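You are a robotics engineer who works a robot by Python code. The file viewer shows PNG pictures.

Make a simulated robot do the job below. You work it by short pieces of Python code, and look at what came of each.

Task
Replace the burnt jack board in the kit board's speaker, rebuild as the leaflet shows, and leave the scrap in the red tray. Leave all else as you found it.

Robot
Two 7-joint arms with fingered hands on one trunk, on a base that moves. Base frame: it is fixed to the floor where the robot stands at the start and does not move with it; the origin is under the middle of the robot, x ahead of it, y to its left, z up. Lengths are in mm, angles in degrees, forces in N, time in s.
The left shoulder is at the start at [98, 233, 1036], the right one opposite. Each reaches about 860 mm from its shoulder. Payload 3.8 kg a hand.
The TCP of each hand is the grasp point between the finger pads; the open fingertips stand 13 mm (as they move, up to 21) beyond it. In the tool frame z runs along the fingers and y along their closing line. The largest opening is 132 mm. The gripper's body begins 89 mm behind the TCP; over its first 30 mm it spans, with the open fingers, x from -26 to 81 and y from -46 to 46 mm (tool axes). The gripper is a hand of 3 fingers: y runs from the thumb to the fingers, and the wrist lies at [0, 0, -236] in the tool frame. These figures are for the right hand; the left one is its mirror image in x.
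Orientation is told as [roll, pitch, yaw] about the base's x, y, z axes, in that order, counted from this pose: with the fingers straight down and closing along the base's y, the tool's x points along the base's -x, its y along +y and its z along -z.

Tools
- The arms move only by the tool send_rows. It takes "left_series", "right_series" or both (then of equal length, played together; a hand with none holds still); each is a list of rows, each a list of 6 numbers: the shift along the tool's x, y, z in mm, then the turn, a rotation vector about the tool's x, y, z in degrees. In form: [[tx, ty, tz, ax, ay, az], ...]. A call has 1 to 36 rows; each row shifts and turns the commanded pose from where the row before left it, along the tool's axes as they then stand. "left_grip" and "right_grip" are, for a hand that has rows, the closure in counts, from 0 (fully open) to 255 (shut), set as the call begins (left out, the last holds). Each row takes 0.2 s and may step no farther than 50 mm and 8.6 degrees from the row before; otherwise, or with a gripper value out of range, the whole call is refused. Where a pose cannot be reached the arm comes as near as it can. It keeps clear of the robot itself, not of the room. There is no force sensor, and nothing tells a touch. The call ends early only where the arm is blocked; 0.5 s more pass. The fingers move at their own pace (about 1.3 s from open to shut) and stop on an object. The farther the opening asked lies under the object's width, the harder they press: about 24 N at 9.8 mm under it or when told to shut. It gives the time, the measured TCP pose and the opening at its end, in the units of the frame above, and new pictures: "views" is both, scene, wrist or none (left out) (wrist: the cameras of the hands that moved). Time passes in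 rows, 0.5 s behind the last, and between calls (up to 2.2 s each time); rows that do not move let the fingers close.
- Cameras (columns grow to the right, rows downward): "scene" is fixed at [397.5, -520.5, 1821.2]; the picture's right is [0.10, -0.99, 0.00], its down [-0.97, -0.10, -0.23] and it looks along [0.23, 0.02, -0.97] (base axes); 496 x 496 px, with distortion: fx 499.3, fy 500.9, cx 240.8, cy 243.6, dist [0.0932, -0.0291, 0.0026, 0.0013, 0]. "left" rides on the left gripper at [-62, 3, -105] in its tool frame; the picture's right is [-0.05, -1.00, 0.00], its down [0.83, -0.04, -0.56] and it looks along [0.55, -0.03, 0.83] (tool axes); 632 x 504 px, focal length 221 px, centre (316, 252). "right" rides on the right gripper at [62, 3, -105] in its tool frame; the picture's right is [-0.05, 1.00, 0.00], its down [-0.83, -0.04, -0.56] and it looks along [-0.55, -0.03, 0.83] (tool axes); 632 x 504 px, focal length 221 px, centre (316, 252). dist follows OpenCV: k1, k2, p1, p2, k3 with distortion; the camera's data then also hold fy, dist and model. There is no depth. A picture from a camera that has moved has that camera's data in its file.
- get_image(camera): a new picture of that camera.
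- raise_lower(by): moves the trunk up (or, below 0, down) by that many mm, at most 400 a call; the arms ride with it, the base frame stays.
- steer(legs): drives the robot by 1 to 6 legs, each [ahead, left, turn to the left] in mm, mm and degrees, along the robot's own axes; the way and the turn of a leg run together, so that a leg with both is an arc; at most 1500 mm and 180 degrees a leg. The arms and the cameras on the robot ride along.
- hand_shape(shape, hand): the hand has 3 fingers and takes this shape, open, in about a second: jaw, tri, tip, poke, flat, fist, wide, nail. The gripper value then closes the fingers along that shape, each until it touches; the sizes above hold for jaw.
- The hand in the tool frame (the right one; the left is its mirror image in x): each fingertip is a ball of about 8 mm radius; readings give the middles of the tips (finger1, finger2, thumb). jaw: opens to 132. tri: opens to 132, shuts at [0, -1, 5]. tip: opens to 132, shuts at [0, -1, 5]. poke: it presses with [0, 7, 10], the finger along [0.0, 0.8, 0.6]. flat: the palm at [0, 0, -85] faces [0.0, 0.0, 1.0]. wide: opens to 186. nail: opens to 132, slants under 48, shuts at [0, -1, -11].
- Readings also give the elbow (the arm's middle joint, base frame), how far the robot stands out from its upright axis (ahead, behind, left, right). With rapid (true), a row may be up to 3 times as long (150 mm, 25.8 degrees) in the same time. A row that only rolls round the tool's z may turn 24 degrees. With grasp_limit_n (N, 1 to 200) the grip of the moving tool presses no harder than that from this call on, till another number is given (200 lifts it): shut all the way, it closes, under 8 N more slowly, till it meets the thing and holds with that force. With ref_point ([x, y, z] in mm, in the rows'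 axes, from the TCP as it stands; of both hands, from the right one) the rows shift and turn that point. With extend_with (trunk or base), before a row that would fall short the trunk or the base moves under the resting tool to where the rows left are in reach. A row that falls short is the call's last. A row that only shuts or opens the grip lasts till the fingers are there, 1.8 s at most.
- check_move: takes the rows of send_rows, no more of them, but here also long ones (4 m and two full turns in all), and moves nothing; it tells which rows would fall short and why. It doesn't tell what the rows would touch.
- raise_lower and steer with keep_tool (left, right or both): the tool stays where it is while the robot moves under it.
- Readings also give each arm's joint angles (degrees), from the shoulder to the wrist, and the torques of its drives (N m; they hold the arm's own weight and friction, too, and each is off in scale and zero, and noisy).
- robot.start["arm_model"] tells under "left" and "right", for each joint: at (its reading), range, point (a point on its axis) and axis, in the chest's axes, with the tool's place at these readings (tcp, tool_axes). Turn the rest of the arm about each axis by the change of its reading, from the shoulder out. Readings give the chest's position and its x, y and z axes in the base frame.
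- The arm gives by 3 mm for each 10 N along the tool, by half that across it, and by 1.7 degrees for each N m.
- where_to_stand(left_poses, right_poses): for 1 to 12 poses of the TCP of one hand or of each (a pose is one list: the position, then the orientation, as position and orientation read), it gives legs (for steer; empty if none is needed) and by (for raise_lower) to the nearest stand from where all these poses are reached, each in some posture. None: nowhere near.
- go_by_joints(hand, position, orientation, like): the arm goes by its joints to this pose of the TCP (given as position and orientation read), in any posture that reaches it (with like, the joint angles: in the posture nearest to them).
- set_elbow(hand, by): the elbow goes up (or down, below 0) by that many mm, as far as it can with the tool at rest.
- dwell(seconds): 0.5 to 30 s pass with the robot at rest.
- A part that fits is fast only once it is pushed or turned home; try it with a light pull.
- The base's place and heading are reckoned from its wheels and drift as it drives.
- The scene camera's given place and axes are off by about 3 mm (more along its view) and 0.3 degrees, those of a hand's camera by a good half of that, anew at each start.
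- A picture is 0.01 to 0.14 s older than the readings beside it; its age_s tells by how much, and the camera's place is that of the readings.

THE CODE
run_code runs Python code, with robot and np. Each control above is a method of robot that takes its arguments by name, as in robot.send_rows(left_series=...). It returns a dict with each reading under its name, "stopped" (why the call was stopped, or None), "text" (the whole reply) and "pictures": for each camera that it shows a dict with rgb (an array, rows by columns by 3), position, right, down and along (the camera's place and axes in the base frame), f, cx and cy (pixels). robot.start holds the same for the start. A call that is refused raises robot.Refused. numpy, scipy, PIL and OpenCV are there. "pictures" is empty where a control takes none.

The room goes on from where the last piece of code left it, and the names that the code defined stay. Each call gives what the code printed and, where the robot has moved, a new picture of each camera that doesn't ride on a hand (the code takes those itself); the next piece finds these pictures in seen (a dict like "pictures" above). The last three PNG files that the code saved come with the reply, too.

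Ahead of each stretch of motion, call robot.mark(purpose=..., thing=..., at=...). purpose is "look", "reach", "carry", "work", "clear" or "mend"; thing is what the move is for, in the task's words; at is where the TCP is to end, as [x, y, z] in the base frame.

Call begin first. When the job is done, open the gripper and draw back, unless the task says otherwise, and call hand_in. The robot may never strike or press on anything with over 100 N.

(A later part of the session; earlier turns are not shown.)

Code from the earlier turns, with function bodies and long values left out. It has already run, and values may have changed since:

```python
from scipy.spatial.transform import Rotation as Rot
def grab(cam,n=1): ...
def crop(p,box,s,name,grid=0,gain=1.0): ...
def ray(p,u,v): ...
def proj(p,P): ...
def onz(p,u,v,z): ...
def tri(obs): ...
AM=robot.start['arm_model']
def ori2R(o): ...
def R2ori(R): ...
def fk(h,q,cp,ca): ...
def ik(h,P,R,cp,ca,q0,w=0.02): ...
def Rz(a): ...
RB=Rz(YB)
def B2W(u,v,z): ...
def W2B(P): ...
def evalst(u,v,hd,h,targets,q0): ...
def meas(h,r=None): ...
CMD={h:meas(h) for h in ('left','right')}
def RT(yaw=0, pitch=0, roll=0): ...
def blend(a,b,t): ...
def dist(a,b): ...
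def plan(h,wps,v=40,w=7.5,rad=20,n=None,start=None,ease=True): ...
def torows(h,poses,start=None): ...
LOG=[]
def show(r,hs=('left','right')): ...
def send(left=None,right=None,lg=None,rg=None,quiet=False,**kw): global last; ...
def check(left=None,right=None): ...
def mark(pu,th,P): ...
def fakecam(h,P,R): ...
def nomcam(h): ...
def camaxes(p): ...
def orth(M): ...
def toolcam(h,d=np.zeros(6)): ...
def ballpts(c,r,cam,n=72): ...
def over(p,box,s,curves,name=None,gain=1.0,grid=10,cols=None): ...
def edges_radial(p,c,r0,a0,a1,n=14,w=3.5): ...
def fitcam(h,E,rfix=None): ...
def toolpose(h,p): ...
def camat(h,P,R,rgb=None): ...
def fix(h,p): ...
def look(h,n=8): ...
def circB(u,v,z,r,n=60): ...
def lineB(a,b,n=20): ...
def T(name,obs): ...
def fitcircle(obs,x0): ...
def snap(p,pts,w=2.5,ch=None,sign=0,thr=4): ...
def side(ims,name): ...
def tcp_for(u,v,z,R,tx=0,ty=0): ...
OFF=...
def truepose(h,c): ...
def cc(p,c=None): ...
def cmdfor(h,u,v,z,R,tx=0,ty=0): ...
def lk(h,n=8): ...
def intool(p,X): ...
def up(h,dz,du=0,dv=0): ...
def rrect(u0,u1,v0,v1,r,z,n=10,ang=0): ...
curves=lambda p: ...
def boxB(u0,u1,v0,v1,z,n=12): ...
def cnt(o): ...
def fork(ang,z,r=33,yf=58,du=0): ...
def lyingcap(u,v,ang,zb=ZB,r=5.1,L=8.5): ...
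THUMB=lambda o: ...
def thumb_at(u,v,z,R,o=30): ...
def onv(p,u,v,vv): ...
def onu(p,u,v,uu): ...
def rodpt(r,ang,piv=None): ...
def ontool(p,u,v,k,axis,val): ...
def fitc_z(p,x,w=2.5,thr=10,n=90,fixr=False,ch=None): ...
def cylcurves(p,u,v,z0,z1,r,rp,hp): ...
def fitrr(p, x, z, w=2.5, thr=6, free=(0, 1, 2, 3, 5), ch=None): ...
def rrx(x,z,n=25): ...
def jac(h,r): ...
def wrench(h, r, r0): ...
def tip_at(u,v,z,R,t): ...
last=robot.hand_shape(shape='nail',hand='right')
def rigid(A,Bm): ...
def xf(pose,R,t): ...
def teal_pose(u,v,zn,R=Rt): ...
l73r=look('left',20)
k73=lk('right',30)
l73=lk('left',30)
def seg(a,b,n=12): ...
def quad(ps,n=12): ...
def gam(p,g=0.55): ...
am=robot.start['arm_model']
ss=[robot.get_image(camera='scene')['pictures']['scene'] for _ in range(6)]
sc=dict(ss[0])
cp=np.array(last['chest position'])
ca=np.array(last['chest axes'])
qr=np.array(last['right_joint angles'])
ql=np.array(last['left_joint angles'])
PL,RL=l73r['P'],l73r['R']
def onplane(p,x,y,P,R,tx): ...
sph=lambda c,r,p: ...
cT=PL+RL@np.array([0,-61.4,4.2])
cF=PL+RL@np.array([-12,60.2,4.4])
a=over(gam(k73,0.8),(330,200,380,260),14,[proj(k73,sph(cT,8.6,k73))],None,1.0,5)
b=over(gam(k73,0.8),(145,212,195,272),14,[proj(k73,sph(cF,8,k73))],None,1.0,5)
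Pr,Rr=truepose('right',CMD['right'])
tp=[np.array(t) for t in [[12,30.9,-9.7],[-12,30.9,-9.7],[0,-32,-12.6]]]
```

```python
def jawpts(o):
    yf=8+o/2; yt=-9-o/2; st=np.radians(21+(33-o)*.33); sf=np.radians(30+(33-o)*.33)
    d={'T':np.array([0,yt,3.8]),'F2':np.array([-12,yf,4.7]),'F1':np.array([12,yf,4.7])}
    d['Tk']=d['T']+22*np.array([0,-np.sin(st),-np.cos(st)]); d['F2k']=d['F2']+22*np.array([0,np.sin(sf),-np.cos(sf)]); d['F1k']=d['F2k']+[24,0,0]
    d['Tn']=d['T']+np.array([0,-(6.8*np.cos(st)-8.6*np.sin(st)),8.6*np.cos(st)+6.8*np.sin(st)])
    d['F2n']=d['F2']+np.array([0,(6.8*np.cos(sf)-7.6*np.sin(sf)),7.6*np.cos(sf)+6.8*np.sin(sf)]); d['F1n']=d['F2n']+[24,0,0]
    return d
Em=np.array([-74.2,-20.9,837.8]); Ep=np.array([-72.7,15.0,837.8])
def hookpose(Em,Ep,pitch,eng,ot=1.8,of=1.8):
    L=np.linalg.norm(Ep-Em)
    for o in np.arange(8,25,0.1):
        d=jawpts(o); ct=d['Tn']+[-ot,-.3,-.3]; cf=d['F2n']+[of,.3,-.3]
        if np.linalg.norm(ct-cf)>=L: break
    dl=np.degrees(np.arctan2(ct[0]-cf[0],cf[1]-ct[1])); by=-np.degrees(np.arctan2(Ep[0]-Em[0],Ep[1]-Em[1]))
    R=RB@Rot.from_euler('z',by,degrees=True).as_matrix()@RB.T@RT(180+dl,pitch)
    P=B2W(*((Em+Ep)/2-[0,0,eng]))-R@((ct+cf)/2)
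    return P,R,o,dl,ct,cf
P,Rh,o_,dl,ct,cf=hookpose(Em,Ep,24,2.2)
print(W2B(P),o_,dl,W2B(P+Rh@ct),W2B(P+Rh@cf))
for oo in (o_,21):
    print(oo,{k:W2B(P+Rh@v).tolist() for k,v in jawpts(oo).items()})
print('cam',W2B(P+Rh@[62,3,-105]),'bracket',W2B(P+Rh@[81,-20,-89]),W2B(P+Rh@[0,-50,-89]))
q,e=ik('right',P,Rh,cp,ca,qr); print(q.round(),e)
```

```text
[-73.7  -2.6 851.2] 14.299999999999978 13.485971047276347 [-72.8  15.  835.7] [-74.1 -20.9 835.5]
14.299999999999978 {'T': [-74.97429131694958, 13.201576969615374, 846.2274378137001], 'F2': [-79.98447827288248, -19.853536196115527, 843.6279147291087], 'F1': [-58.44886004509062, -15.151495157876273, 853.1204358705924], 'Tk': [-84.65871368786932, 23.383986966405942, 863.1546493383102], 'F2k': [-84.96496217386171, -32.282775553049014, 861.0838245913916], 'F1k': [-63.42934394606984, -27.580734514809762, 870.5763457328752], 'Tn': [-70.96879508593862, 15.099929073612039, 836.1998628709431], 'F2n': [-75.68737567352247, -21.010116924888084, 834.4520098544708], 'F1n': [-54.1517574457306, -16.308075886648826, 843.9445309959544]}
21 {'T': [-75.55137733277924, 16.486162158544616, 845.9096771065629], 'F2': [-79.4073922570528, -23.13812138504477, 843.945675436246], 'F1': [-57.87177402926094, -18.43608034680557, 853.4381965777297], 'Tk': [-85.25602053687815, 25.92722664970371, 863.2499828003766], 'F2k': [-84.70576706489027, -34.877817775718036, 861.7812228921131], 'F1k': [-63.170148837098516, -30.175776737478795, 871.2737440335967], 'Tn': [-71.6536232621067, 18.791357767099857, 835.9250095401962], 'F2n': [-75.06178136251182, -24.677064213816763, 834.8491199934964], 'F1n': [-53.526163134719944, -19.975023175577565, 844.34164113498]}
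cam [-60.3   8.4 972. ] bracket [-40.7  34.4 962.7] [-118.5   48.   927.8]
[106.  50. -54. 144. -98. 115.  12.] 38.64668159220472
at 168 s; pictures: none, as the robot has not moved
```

```python
np.set_printoptions(precision=1,suppress=True)
P,Rh,o_,dl,ct,cf=hookpose(Em,Ep,-24,2.2)
print(W2B(P),o_,dl,W2B(P+Rh@ct),W2B(P+Rh@cf))
for oo in (o_,21):
    print(round(oo,1),{k:np.round(W2B(P+Rh@v),1).tolist() for k,v in jawpts(oo).items()})
print('cam',W2B(P+Rh@[62,3,-105]),'bracket',W2B(P+Rh@[81,-20,-89]),W2B(P+Rh@[0,-50,-89]))
q,e=ik('right',P,Rh,cp,ca,qr); print(q.round(),e)
```

```text
[-62.   -3.1 846.3] 14.299999999999978 13.485971047276347 [-72.6  15.  835.7] [-74.3 -20.9 835.5]
14.3 {'T': [-66.4, 12.8, 844.3], 'F2': [-72.1, -20.2, 845.3], 'F1': [-50.6, -15.5, 835.8], 'Tk': [-60.1, 22.4, 863.2], 'F2k': [-62.6, -33.2, 860.3], 'F1k': [-41.1, -28.5, 850.8], 'Tn': [-71.1, 15.1, 834.7], 'F2n': [-76.1, -21.0, 835.9], 'F1n': [-54.5, -16.3, 826.4]}
21 {'T': [-66.9, 16.1, 844.7], 'F2': [-71.5, -23.5, 845.0], 'F1': [-50.0, -18.8, 835.5], 'Tk': [-60.4, 24.9, 863.8], 'F2k': [-62.0, -35.8, 860.5], 'F1k': [-40.5, -31.1, 851.0], 'Tn': [-71.7, 18.8, 835.2], 'F2n': [-75.4, -24.7, 835.6], 'F1n': [-53.9, -20.0, 826.1]}
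cam [ 36.8   4.4 917.4] bracket [ 43.4  30.9 897.4] [-34.5  44.5 932.3]
[ 99.  58. -52. 117. -66. 105. -15.] 0.014911106247021232
at 168 s; pictures: none, as the robot has not moved
```

```python
HP=(P-RB@OFF['right'][0],Rh)
pre=(HP[0]-Rh[:,2]*14,Rh)
mark('reach','burnt jack board',pre[0])
last=robot.hand_shape(shape='jaw',hand='right')
mid=blend(CMD['right'],pre,0.55); mid=(B2W(-55,4,880),mid[1])
pl=plan('right',[mid,pre],v=30,w=8,rad=12)
send(right=pl,rg=cnt(21),grasp_limit_n=8)
k74=lk('right',10); l74=lk('left',10); l74r=look('left',10)
print(last['right_fingertips'])
crop(k74,(236,150,396,310),6,'a.png',grid=10,gain=1.5)
crop(l74,(290,110,450,270),6,'b.png',grid=10,gain=1.3)
```

```text
right B [-54.5  -4.4 859.6] err [ 1.6 -0.9  0.1] [0.  0.1 0. ] open 21.6 q [104.7, 60.3, -57.0, 115.0, -63.1, 103.1, -17.2] elbow [ -44.9 -290.4 1019.8]
right settled B [-56.6  -3.6 860. ] minus cmd [-0.5 -0.1  0.5] [0.01, 0.05, 0.14]
left settled B [-25.9  28.1 834.9] minus cmd [-0.6  0.7  1.3] [-0.19, -0.1, -0.04]
left settled B [-25.9  28.1 834.9] minus cmd [-0.6  0.7  1.3] [-0.19, -0.1, -0.04]
[[12.2, 17.7, 5.3], [-11.5, 17.8, 4.7], [0.8, -20.4, 3.9]]
at 172 s; pictures: scene, a.png, b.png
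```

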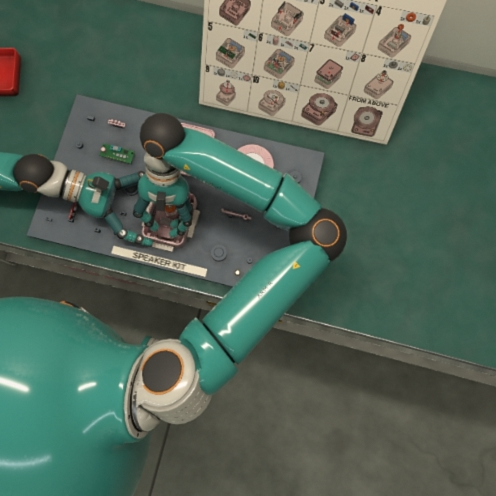

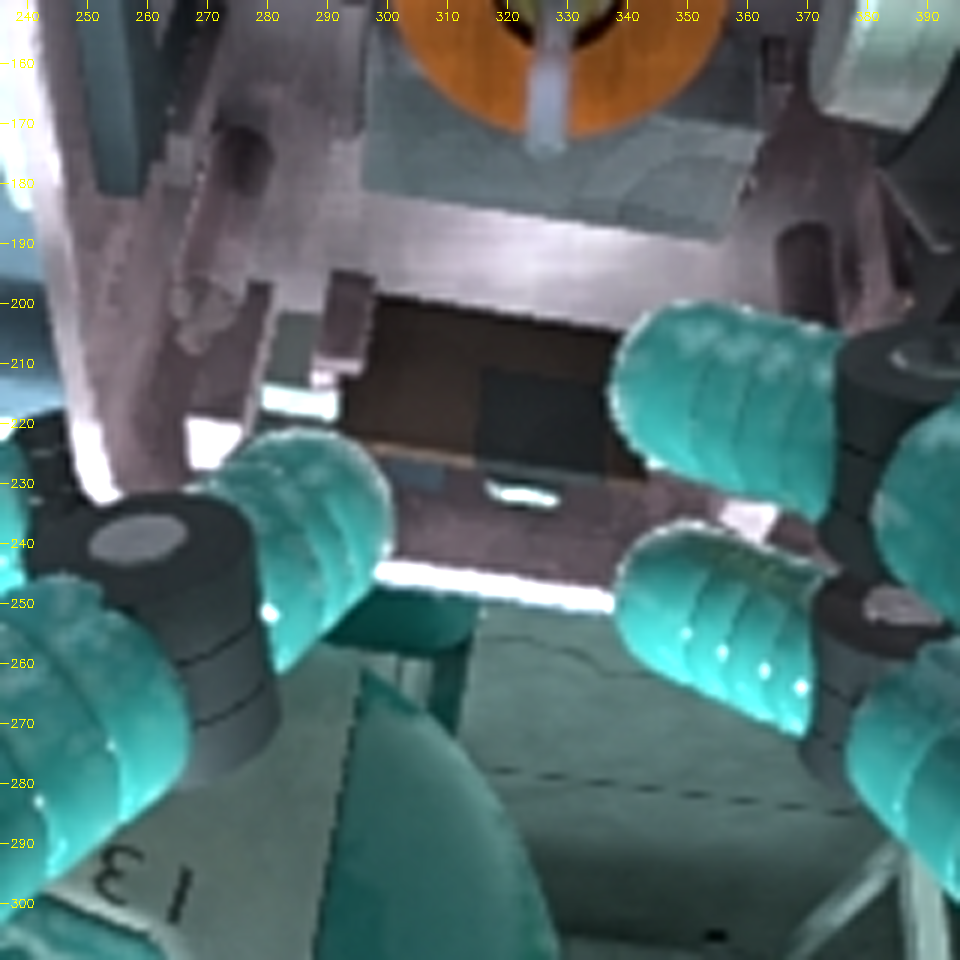

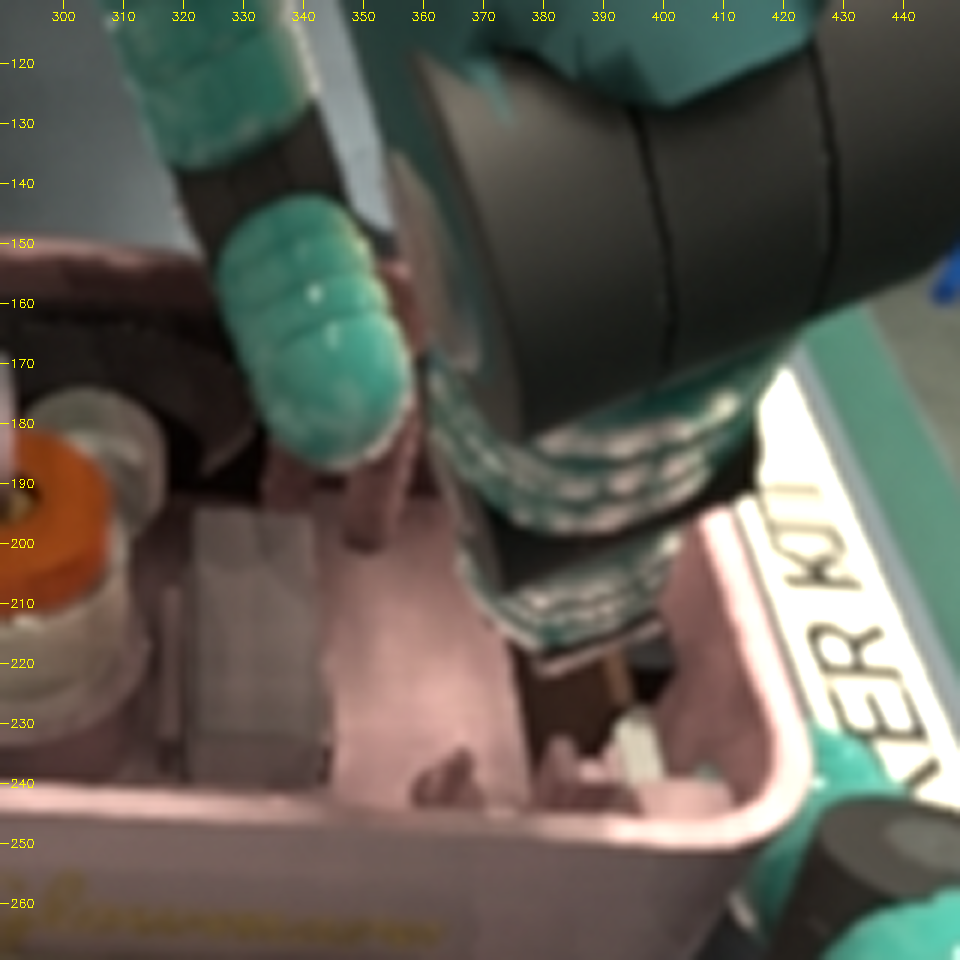

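```python
def handcurves(p,Pr,Rr,o,dy=0):
    d=jawpts(o); cs=[]
    for k_,r in (('T',8.6),('F2',8),('F1',8)): cs.append(proj(p,sph(Pr+Rr@(d[k_]+[0,dy,0]),r,p)))
    cs.append(np.vstack([proj(p,[Pr+Rr@(d[k_]+[x,dy,0]) for x in np.linspace(-5,5,9)]) for k_ in ('Tn','F2n')]))
    return cs
def boardcurves(p,Em,Ep,dz=0):
    return [proj(p,quad([Em+[.8,0,dz],Ep+[.8,0,dz],Ep+[-.8,0,dz],Em+[-.8,0,dz]],20))]
Pr,Rr=truepose('right',CMD['right'])
a=over(gam(k74,.75),(260,185,380,275),8,handcurves(k74,Pr,Rr,21,-0.7)+boardcurves(k74,Em,Ep),None,1.1,10)
b=over(gam(l74,.75),(320,150,430,240),8,handcurves(l74,Pr,Rr,21,-0.7)+boardcurves(l74,Em,Ep),None,1.1,10)
side([a,b],'a.png')
T('burn edge top',[(k73,326,192.3),(k74,314.3,226.6),(l73,389,208.5)])
T('burn edge top',[(k73,326,192.3),(k74,314.3,226.6)])
T('burn edge2 top',[(k73,326,168.3),(k74,336.3,229.2)])
T('slot +v inner back',[(k73,320,207.5),(k74,296,209.5)])
T('slot +v inner back bottom',[(k73,319.5,200.3),(k74,297.8,195)])
T('supp +v inner back',[(k73,325.3,227.5),(k74,276,220.3)])
print([W2B(onz(k74,x,y,815.5)) for x,y in [(298,198.7),(338,204)]])
```

```text
burn edge top [-72.8  -0.7 837.9] [0.7, 0.0, 0.7]
burn edge top [-73.4  -0.6 837.5] [0.2, 0.2]
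burn edge2 top [-73.9 -15.6 836.8] [0.4, 0.4]
slot +v inner back [-68.9  13.3 828.7] [0.2, 0.2]
slot +v inner back bottom [-68.8  13.4 814.6] [0.1, 0.1]
supp +v inner back [-72.   25.2 837.8] [0.1, 0.1]
[array([-71.5,  13.1, 815.5]), array([-70.9, -16.1, 815.5])]
at 172 s; pictures: a.png
```

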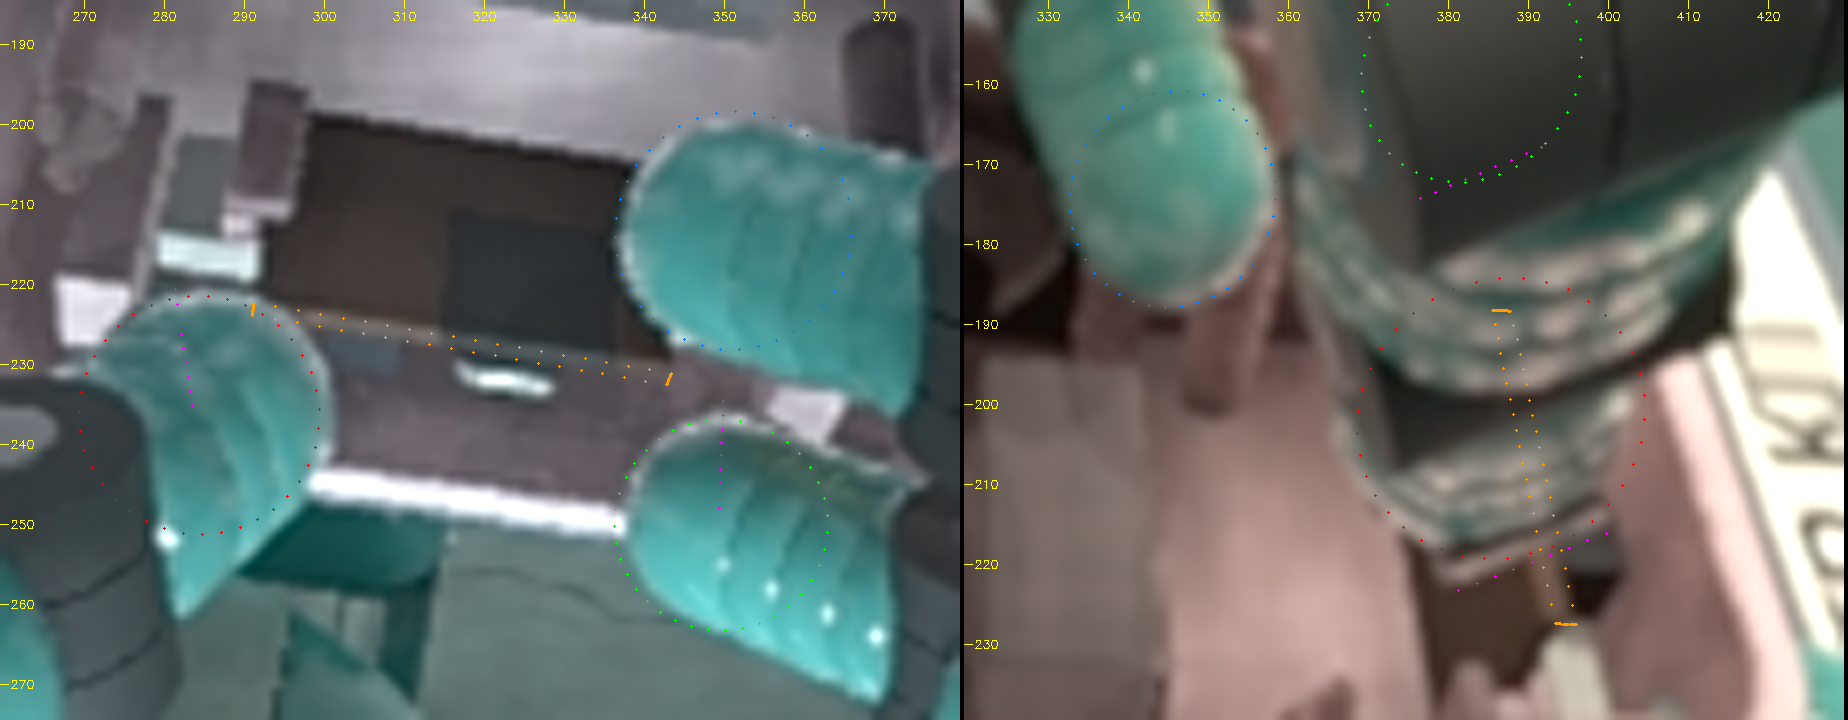

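```python
g=(HP[0]+RB@np.array([0,0,-0.8]),Rh)
mark('reach','burnt jack board',g[0])
send(right=plan('right',[(HP[0]+RB@np.array([0.6,0,3.5]),Rh),g],v=5,rad=2))
k75=lk('right',10); l75=lk('left',10)
print(last['right_fingertips'])
Pr,Rr=truepose('right',CMD['right'])
a=over(gam(k75,.75),(260,185,380,275),8,handcurves(k75,Pr,Rr,21,-0.7)+boardcurves(k75,Em,Ep),None,1.1,10)
b=over(gam(l75,.75),(320,170,430,260),8,handcurves(l75,Pr,Rr,21,-0.7)+boardcurves(l75,Em,Ep),None,1.1,10)
side([a,b],'a.png')
```

```text
right B [-61.1  -2.4 847. ] err [0.8 0.9 1.1] [-0.3 -0.3  0.2] open 21.8 q [103.2, 60.3, -57.5, 116.6, -64.7, 101.9, -16.7] elbow [ -48.1 -289.8 1009.7]
right settled B [-61.   -4.7 846.9] minus cmd [ 0.8 -1.5  1. ] [-0.06, -0.13, 0.17]
left settled B [-26.   28.2 834.9] minus cmd [-0.7  0.8  1.3] [-0.2, -0.09, -0.01]
[[11.6, 16.6, 5.3], [-11.5, 17.8, 4.7], [0.8, -20.4, 3.9]]
at 174 s; pictures: scene, a.png
```

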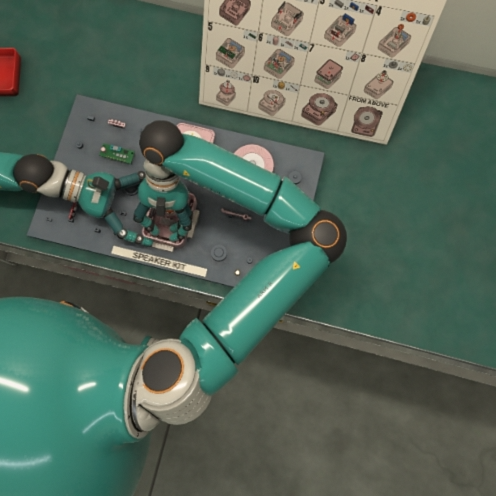

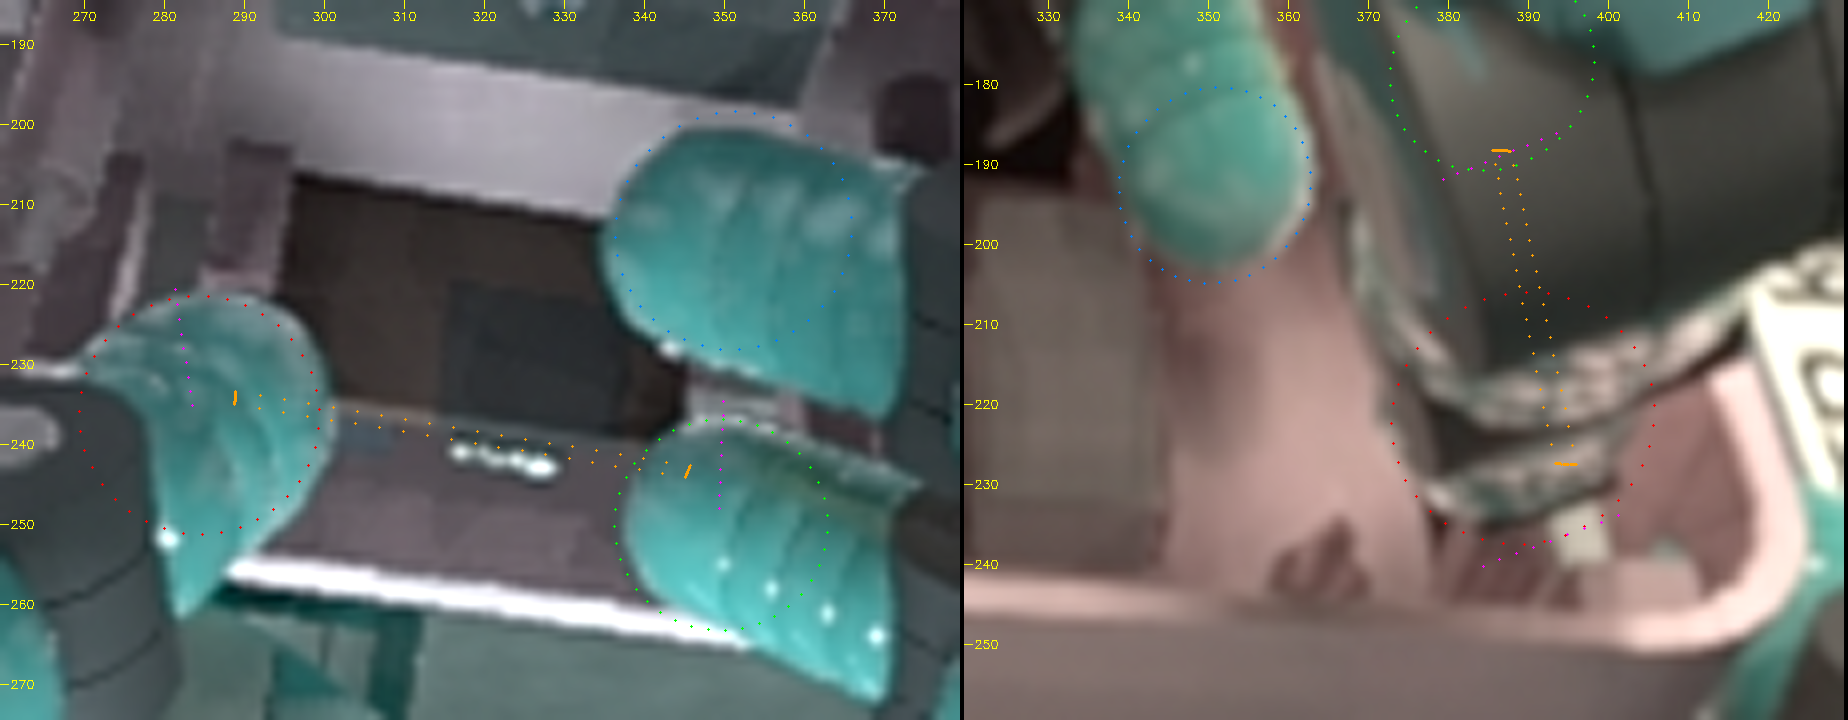

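```python
from scipy.optimize import minimize
from scipy.ndimage import map_coordinates, gaussian_filter
def patch(c,a,b,na,nb,st=0.5):
    c=np.array(c,float); a=np.array(a,float); b=np.array(b,float)
    return np.array([B2W(*(c+a*i+b*j)) for i in np.arange(-na,na+1e-6,st) for j in np.arange(-nb,nb+1e-6,st)])
def samp(im,px): return np.stack([map_coordinates(im[...,c],[px[:,1],px[:,0]],order=1,mode='nearest') for c in range(3)],1)
def align(p0,p1,patches,dof=(0,1,2),x0=None,sig=0.7,rng=0,yaw=None,quiet=False):
    # shift (board axes) by which the patches appear moved in p1 against p0 (= minus the hand's error if they are fixed)
    i0=gaussian_filter(np.sqrt(p0['rgb'].astype(float)),(sig,sig,0)); i1=gaussian_filter(np.sqrt(p1['rgb'].astype(float)),(sig,sig,0))
    def nz(a): a=a-a.mean(0); return a/np.linalg.norm(a)
    ref=[nz(samp(i0,proj(p0,X))) for X in patches]
    def mv(X,x):
        t=np.zeros(3); t[list(dof)]=x[:len(dof)]
        if yaw is not None:
            c=B2W(*yaw); X=(X-c)@Rz(x[-1]).T+c
        return X+RB@t
    def cs(x): return [np.sum(r*nz(samp(i1,proj(p1,mv(X,x))))) for X,r in zip(patches,ref)]
    n=len(dof)+(yaw is not None); x=np.zeros(n) if x0 is None else np.array(x0,float)
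    if rng:
        import itertools
        x=min((x+np.r_[d,np.zeros(n-len(dof))] for d in itertools.product(np.linspace(-rng,rng,5),repeat=len(dof))),key=lambda x:-sum(cs(x)))
    s=minimize(lambda x:-sum(cs(x)),x,method='Nelder-Mead',options=dict(initial_simplex=np.vstack([x,x+np.eye(n)*0.7]),xatol=0.01,fatol=1e-6))
    if not quiet: print('shift',np.round(s.x,2).tolist(),'ncc',np.round(cs(s.x),2).tolist())
    return s.x
U,V,Z=np.eye(3)
pts=[patch((-10.5,0.4,847),U,V,13,13,1),patch((-43,12,830),U,V,4,5),patch((-69,15.5,817),V,Z,4,4),patch((-80.6,-3,849.3),U,V,4,8)]
align(k74,k75,pts)
align(k74,k75,[patch((-72.3,-4,832),V,Z,9,5)],dof=(1,2))
align(l74,l75,[patch((-10.5,0.4,847),U,V,13,13,1),patch((-78,38,849.3),U,V,8,5)],dof=(0,1))
print(wrench('right',last,LOG[-2][0]))
T('driver top corner',[(k73,269.5,126),(l73,340,163)])
side([crop(gam(k75,.7),(330,150,430,250),8,None,10),crop(gam(k73,.7),(220,105,320,205),8,None,10)],'a.png')
```

```text
shift [0.13, 0.1, -0.78] ncc [0.89, 0.88, 0.86, 0.99]
shift [-0.72, -0.59] ncc [0.91]
shift [0.05, -0.0] ncc [0.94, 1.0]
[  0.4  -1.8  -1.9  36.8 292.1 -61.3]
driver top corner [-43.4 -40.5 842.3] [0.7, 0.7]
at 174 s; pictures: a.png
```

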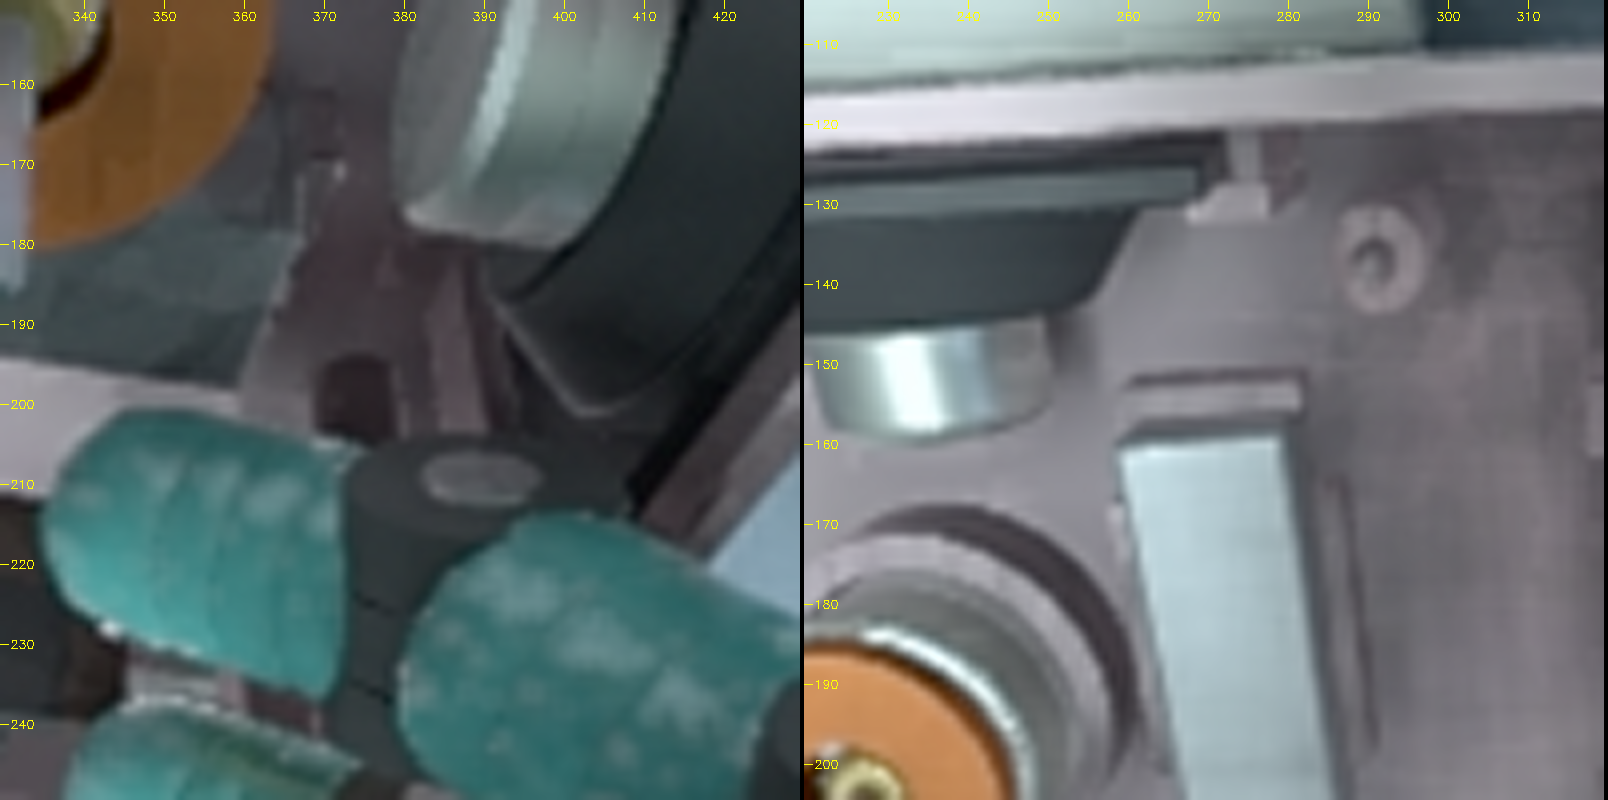

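```python
g=up('right',-0.6)
mark('reach','burnt jack board',g[0])
send(right=[CMD['right'],g,g],rg=cnt(17),grasp_limit_n=7)
k76=lk('right',10); l76=lk('left',10)
print(last['right_fingertips'])
align(k74,k76,pts)
align(k74,k76,[patch((-72.3,-4,832),V,Z,9,5)],dof=(1,2))
print(wrench('right',last,LOG[-3][0]))
Pr,Rr=truepose('right',CMD['right'])
a=over(gam(k76,.75),(260,185,380,275),8,handcurves(k76,Pr,Rr,17,-0.7)+boardcurves(k76,Em,Ep),None,1.1,10)
b=over(gam(l76,.75),(320,170,430,260),8,handcurves(l76,Pr,Rr,17,-0.7)+boardcurves(l76,Em,Ep),None,1.1,10)
side([a,b],'a.png')
```

```text
right B [-61.   -2.7 846.9] err [0.8 0.6 1.6] [-0.1 -0.  -0. ] open 18.9 q [103.1, 60.3, -57.5, 116.6, -64.6, 101.9, -16.8] elbow [ -48.1 -289.8 1009.7]
right settled B [-61.3  -3.7 847. ] minus cmd [ 0.5 -0.4  1.7] [-0.03, -0.16, 0.13]
left settled B [-26.   28.2 834.9] minus cmd [-0.7  0.8  1.3] [-0.19, -0.11, -0.01]
[[12.1, 12.9, 3.8], [-12.1, 17.2, 4.7], [-0.3, -18.1, 4.2]]
shift [0.08, 0.32, -1.42] ncc [0.91, 0.83, 0.92, 0.99]
shift [0.62, -0.75] ncc [0.77]
[  -1.1   -3.    -3.8  710.9    7.9 -340.6]
at 175 s; pictures: scene, a.png
```

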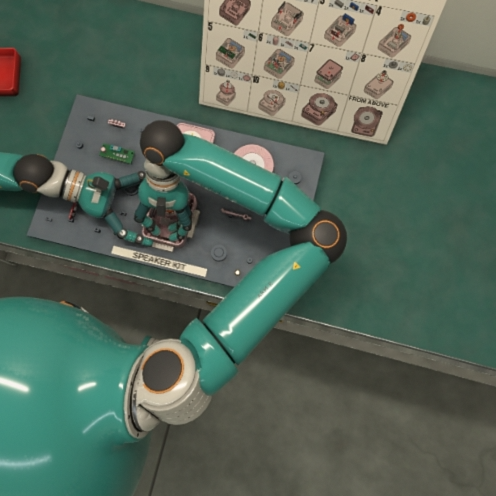

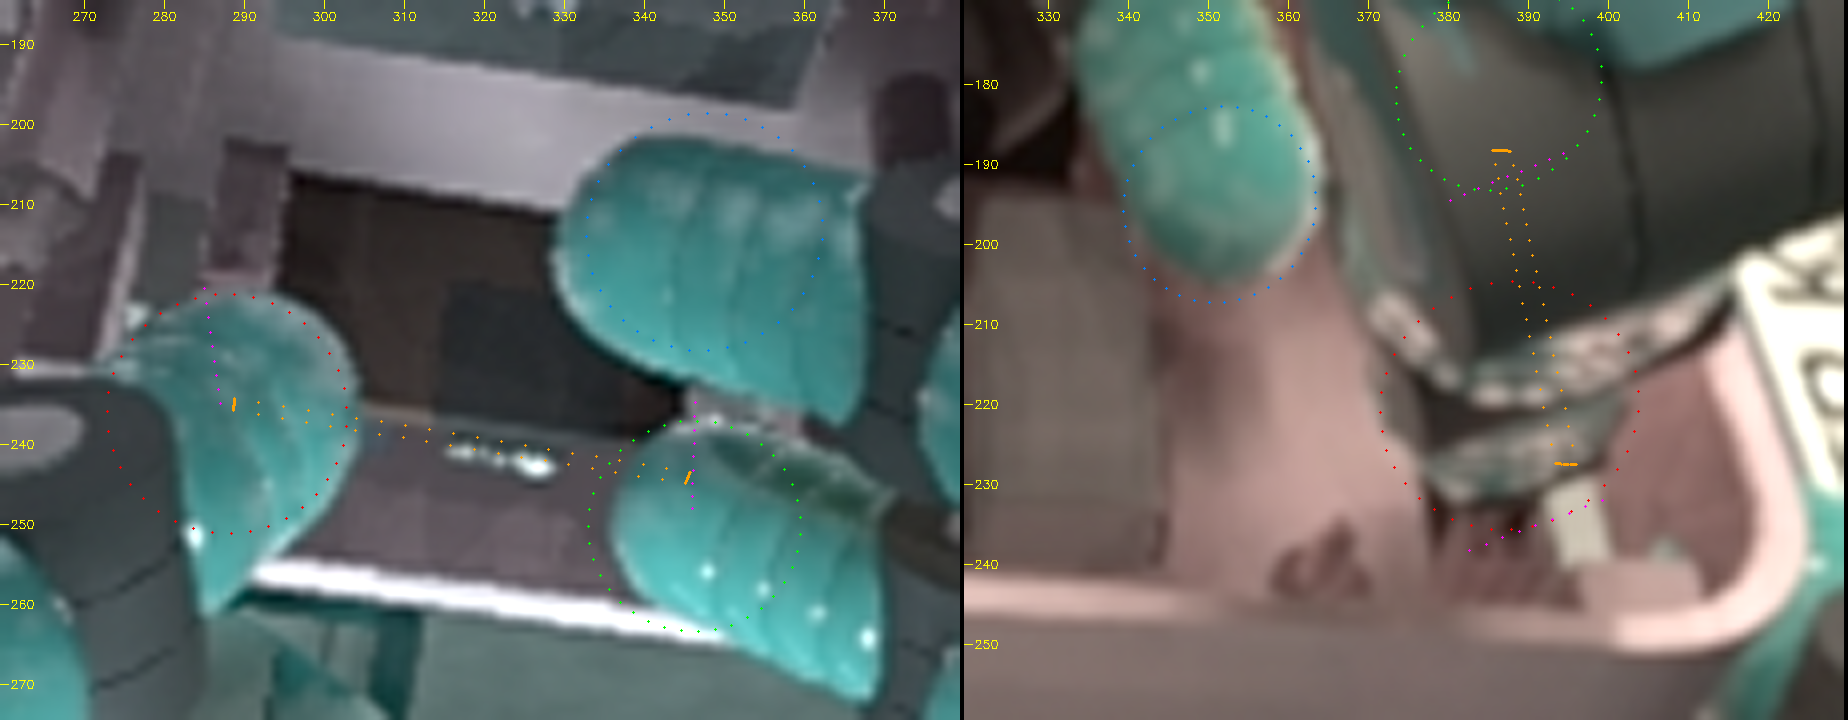

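```python
mark('work','burnt jack board',up('right',6)[0])
c0=CMD['right']
send(right=[c0,c0,up('right',0.5),up('right',1.0)],rg=cnt(11),grasp_limit_n=5)
print(last['right_fingertips']); print(wrench('right',last,LOG[-4][0]))
k77=lk('right',6)
send(right=[up('right',z,0.1*z) for z in (0.8,2,3.5,5)])
k78=lk('right',10); l78=lk('left',10)
print(last['right_fingertips']); print(wrench('right',last,LOG[-5][0]))
align(k74,k78,pts)
side([crop(gam(k77,.7),(270,185,370,275),7,None,10),crop(gam(k78,.7),(270,185,370,275),7,None,10),crop(gam(l78,.75),(350,170,430,260),7,None,10)],'a.png')
```

```text
right B [-61.2  -2.5 847. ] err [0.7 0.8 0.7] [-0.1 -0.  -0. ] open 19.5 q [104.8, 61.0, -58.9, 116.7, -63.7, 101.0, -17.0] elbow [ -46.3 -289.7 1016.8]
[[11.4, 13.4, 3.8], [-12.5, 18.5, 4.9], [0.0, -17.3, 4.7]]
[  -1.3   -3.    -0.5  609.  -116.9 -322.2]
right settled B [-61.4  -3.4 847. ] minus cmd [ 0.4 -0.2  0.7] [-0.06, -0.15, 0.09]
right B [-60.5  -3.9 851.8] err [ 0.9 -0.7  0.5] [-0.1 -0.   0.1] open 19.3 q [105.3, 61.0, -58.5, 116.4, -63.2, 101.4, -16.9] elbow [ -42.4 -288.3 1020.8]
right settled B [-61.3  -1.8 852.5] minus cmd [0.1 1.4 1.2] [-0.08, -0.06, 0.03]
left settled B [-26.   28.1 834.9] minus cmd [-0.7  0.7  1.3] [-0.19, -0.1, -0.01]
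[[11.4, 13.4, 3.8], [-12.5, 18.5, 4.9], [0.0, -17.3, 4.7]]
[  -0.6   -2.8   -0.9  740.5   49.  -378.9]
shift [0.19, -0.07, -0.1] ncc [0.94, 0.84, 0.67, 0.98]
at 177 s; pictures: scene, a.png
```

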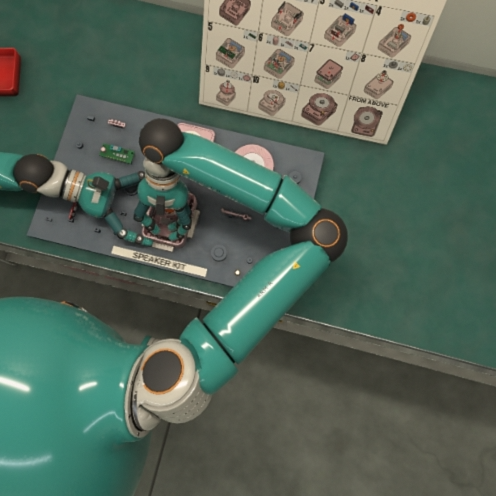

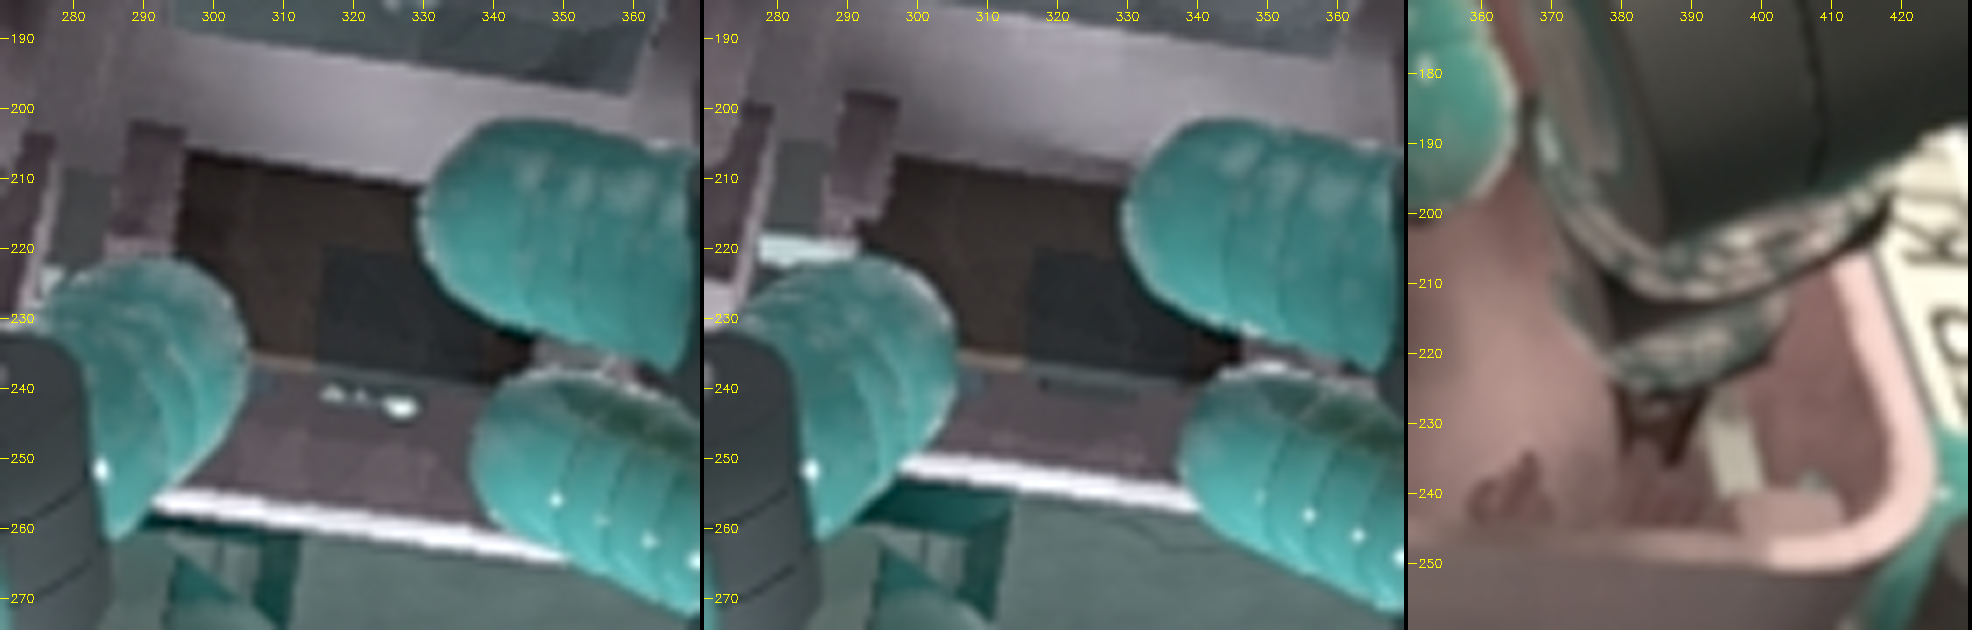

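```python
def turn(c,piv,rv):
    Q=Rot.from_rotvec(RB@np.array(rv,float),degrees=True).as_matrix(); p=B2W(*piv); return (p+Q@(c[0]-p),Q@c[1])
g=turn(up('right',3,0.6,1.5),(-72.5,-3,844),(0,0,2.3))
mark('work','burnt jack board',g[0])
send(right=plan('right',[g],n=4))
k79=lk('right',10); l79=lk('left',10)
print(last['right_fingertips']); print(wrench('right',last,LOG[-6][0]))
align(k74,k79,pts)
bp=[patch((-71.6,-1,836),V,Z,8.5,7.5),patch((-71.6,3,821),V,Z,7,3),patch((-72,-11,826),V,Z,3,8)]
k79t=dict(k78); k79t['rgb']=k79['rgb']
align(k78,k79t,bp,dof=(1,2),yaw=(-72,-3,840))
side([crop(gam(k78,.7),(270,185,370,275),7,None,10),crop(gam(k79,.7),(270,185,370,275),7,None,10),crop(gam(l79,.75),(350,170,430,260),7,None,10)],'a.png')
```

```text
right B [-60.8  -1.9 854.3] err [-0.  -0.7  0. ] [-0.1 -0.1 -0.1] open 19.3 q [105.7, 60.2, -58.5, 115.9, -63.1, 102.5, -18.4] elbow [ -45.2 -290.6 1020. ]
right settled B [-59.9  -3.4 853.6] minus cmd [ 0.8 -2.1 -0.7] [-0.04, -0.04, -0.02]
left settled B [-26.   28.1 834.9] minus cmd [-0.7  0.7  1.3] [-0.19, -0.1, -0.02]
[[11.4, 13.4, 3.8], [-12.5, 18.5, 4.9], [0.0, -17.3, 4.7]]
[   0.7    0.9    0.6 -122.3  174.6  -12.5]
shift [0.38, 1.45, 0.91] ncc [0.92, 0.84, 0.6, 0.96]
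shift [-0.04, -0.07, -1.25] ncc [1.0, 0.98, 0.99]
at 179 s; pictures: scene, a.png
```

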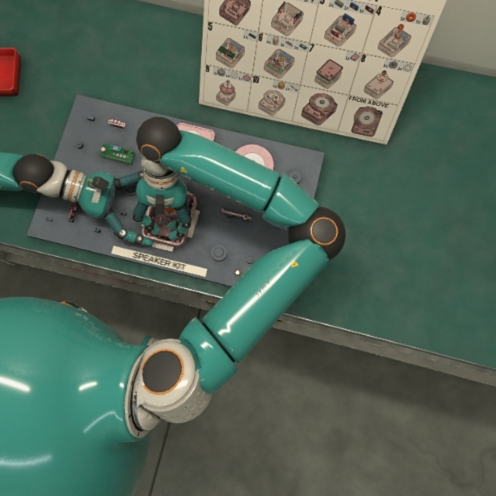

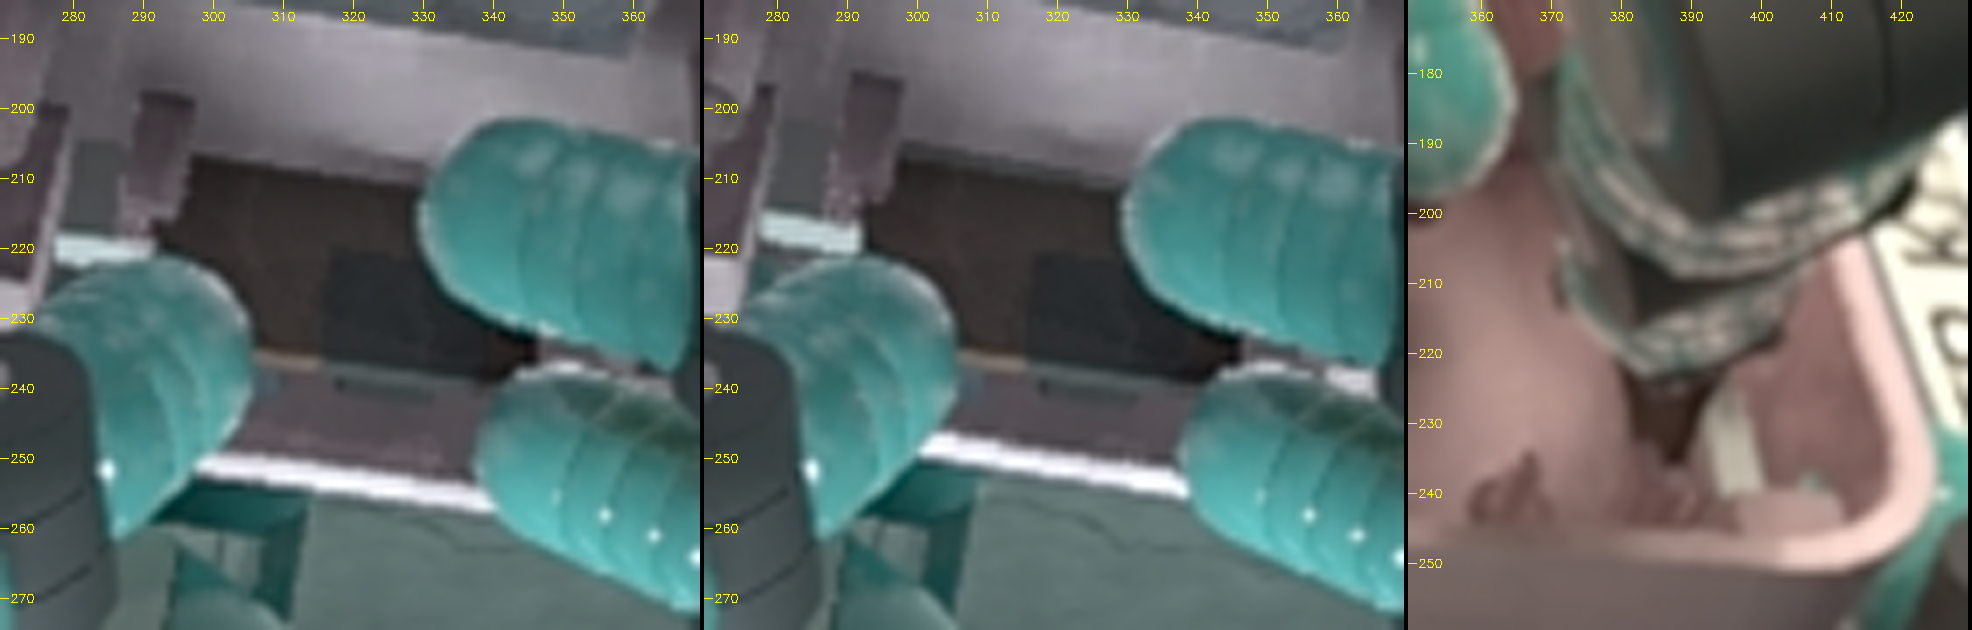

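```python
def edge_y(p,xs,y0f,h=4,sign=1):
    g=np.sqrt(p['rgb'].astype(float)).mean(2); out=[]
    for x in xs:
        y0=int(round(y0f(x))); c=g[y0-h:y0+h+1,x]; d=np.clip(np.diff(c)*sign,0,None)**2
        out.append((np.arange(y0-h,y0+h)+0.5)@d/d.sum())
    return np.array(out)
for nm,p in (('77',k77),('78',k78),('79',k79)):
    xs=np.arange(299,330); yb=edge_y(p,xs,lambda x:206.8+(x-299)*0.125,3,-1); a=np.polyfit(xs-315,yb,1)
    xs2=np.r_[307:314,318:338]; yt=edge_y(p,xs2,lambda x:234.3+(x-307)*0.125,2,1); b=np.polyfit(xs2-322,yt,1)
    print(nm,'bottom slope %.4f y %.2f'%tuple(a),' top slope %.4f y %.2f'%tuple(b), 'top L %.2f R %.2f'%(yt[:7].mean(),yt[-10:].mean()))
d=(k79['rgb'].astype(float)-k78['rgb'].astype(float))*3+128
crop(np.clip(d,0,255).astype(np.uint8),(270,185,370,275),9,'a.png',10)
```

```text
77 bottom slope 0.1570 y 208.70  top slope 0.1493 y 237.22 top L 235.40 R 238.79
78 bottom slope 0.1214 y 208.97  top slope 0.1404 y 236.72 top L 235.00 R 238.16
79 bottom slope 0.1855 y 208.40  top slope 0.1483 y 236.85 top L 235.03 R 238.38
at 179 s; pictures: a.png
```

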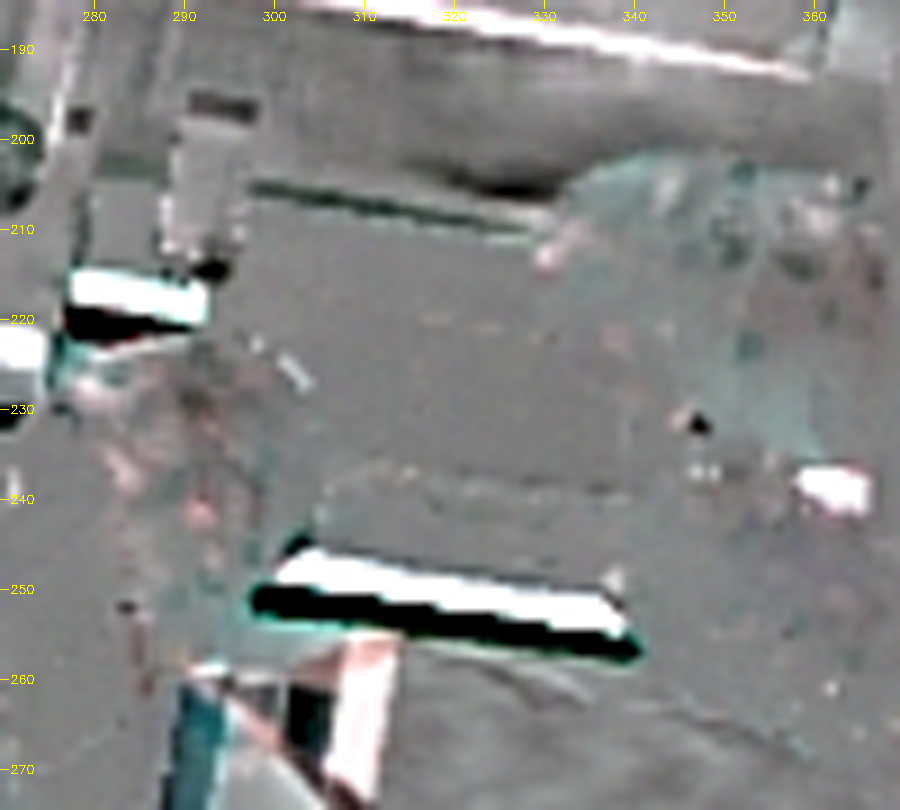

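```python
J_in=CMD['right']; k_in=k79
mark('work','burnt jack board',up('right',36,3)[0])
send(right=plan('right',[up('right',10,0.3,-0.5)],v=3))
k80=lk('right',4); l80=lk('left',4)
def same(p0,p1): q=dict(p0); q['rgb']=p1['rgb']; return q
x=align(k78,same(k78,k80),[patch((-71.6,-3,838),V,Z,7.5,5)],dof=(1,2))
print(last['right_fingertips'])
if np.abs(x).max()<0.8:
    send(right=plan('right',[up('right',8,2.5),up('right',30,6)],v=8,rad=3))
    k81=lk('right',6); l81=lk('left',6); print(last['right_fingertips'])
    side([crop(gam(k80,.7),(270,185,370,275),6,None,10),crop(gam(k81,.7),(270,185,370,275),6,None,10),crop(gam(l81,.75),(340,150,440,260),6,None,10)],'a.png')
else:
    side([crop(gam(k80,.7),(270,185,370,275),7,None,10),crop(gam(l80,.75),(350,170,430,260),7,None,10)],'a.png')
```

```text
right B [-59.6  -1.6 863.9] err [ 0.9  0.2 -0.4] [-0.1 -0.1 -0.1] open 19.3 q [106.7, 60.3, -57.8, 115.6, -61.8, 103.3, -18.0] elbow [ -38.9 -283.3 1026.6]
right settled B [-60.   -3.  864.8] minus cmd [ 0.5 -1.2  0.5] [-0.13, -0.15, -0.04]
left settled B [-26.   28.1 834.9] minus cmd [-0.7  0.7  1.3] [-0.19, -0.1, -0.02]
shift [-0.1, 0.06] ncc [0.98]
[[11.4, 13.4, 3.8], [-12.5, 18.5, 4.9], [0.0, -17.3, 4.7]]
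right B [-53.1  -1.8 893.9] err [ 1.4 -0.1 -0.4] [-0.1 -0.1 -0.1] open 19.3 q [112.0, 61.4, -60.0, 113.3, -57.9, 103.7, -19.2] elbow [ -43.6 -285.7 1051.4]
right settled B [-54.7  -3.1 895.1] minus cmd [-0.2 -1.3  0.8] [-0.08, -0.16, -0.01]
left settled B [-25.9  28.1 834.9] minus cmd [-0.6  0.7  1.3] [-0.19, -0.11, -0.02]
[[11.4, 13.4, 3.8], [-12.5, 18.5, 4.9], [0.0, -17.3, 4.7]]
at 181 s; pictures: scene, a.png
```

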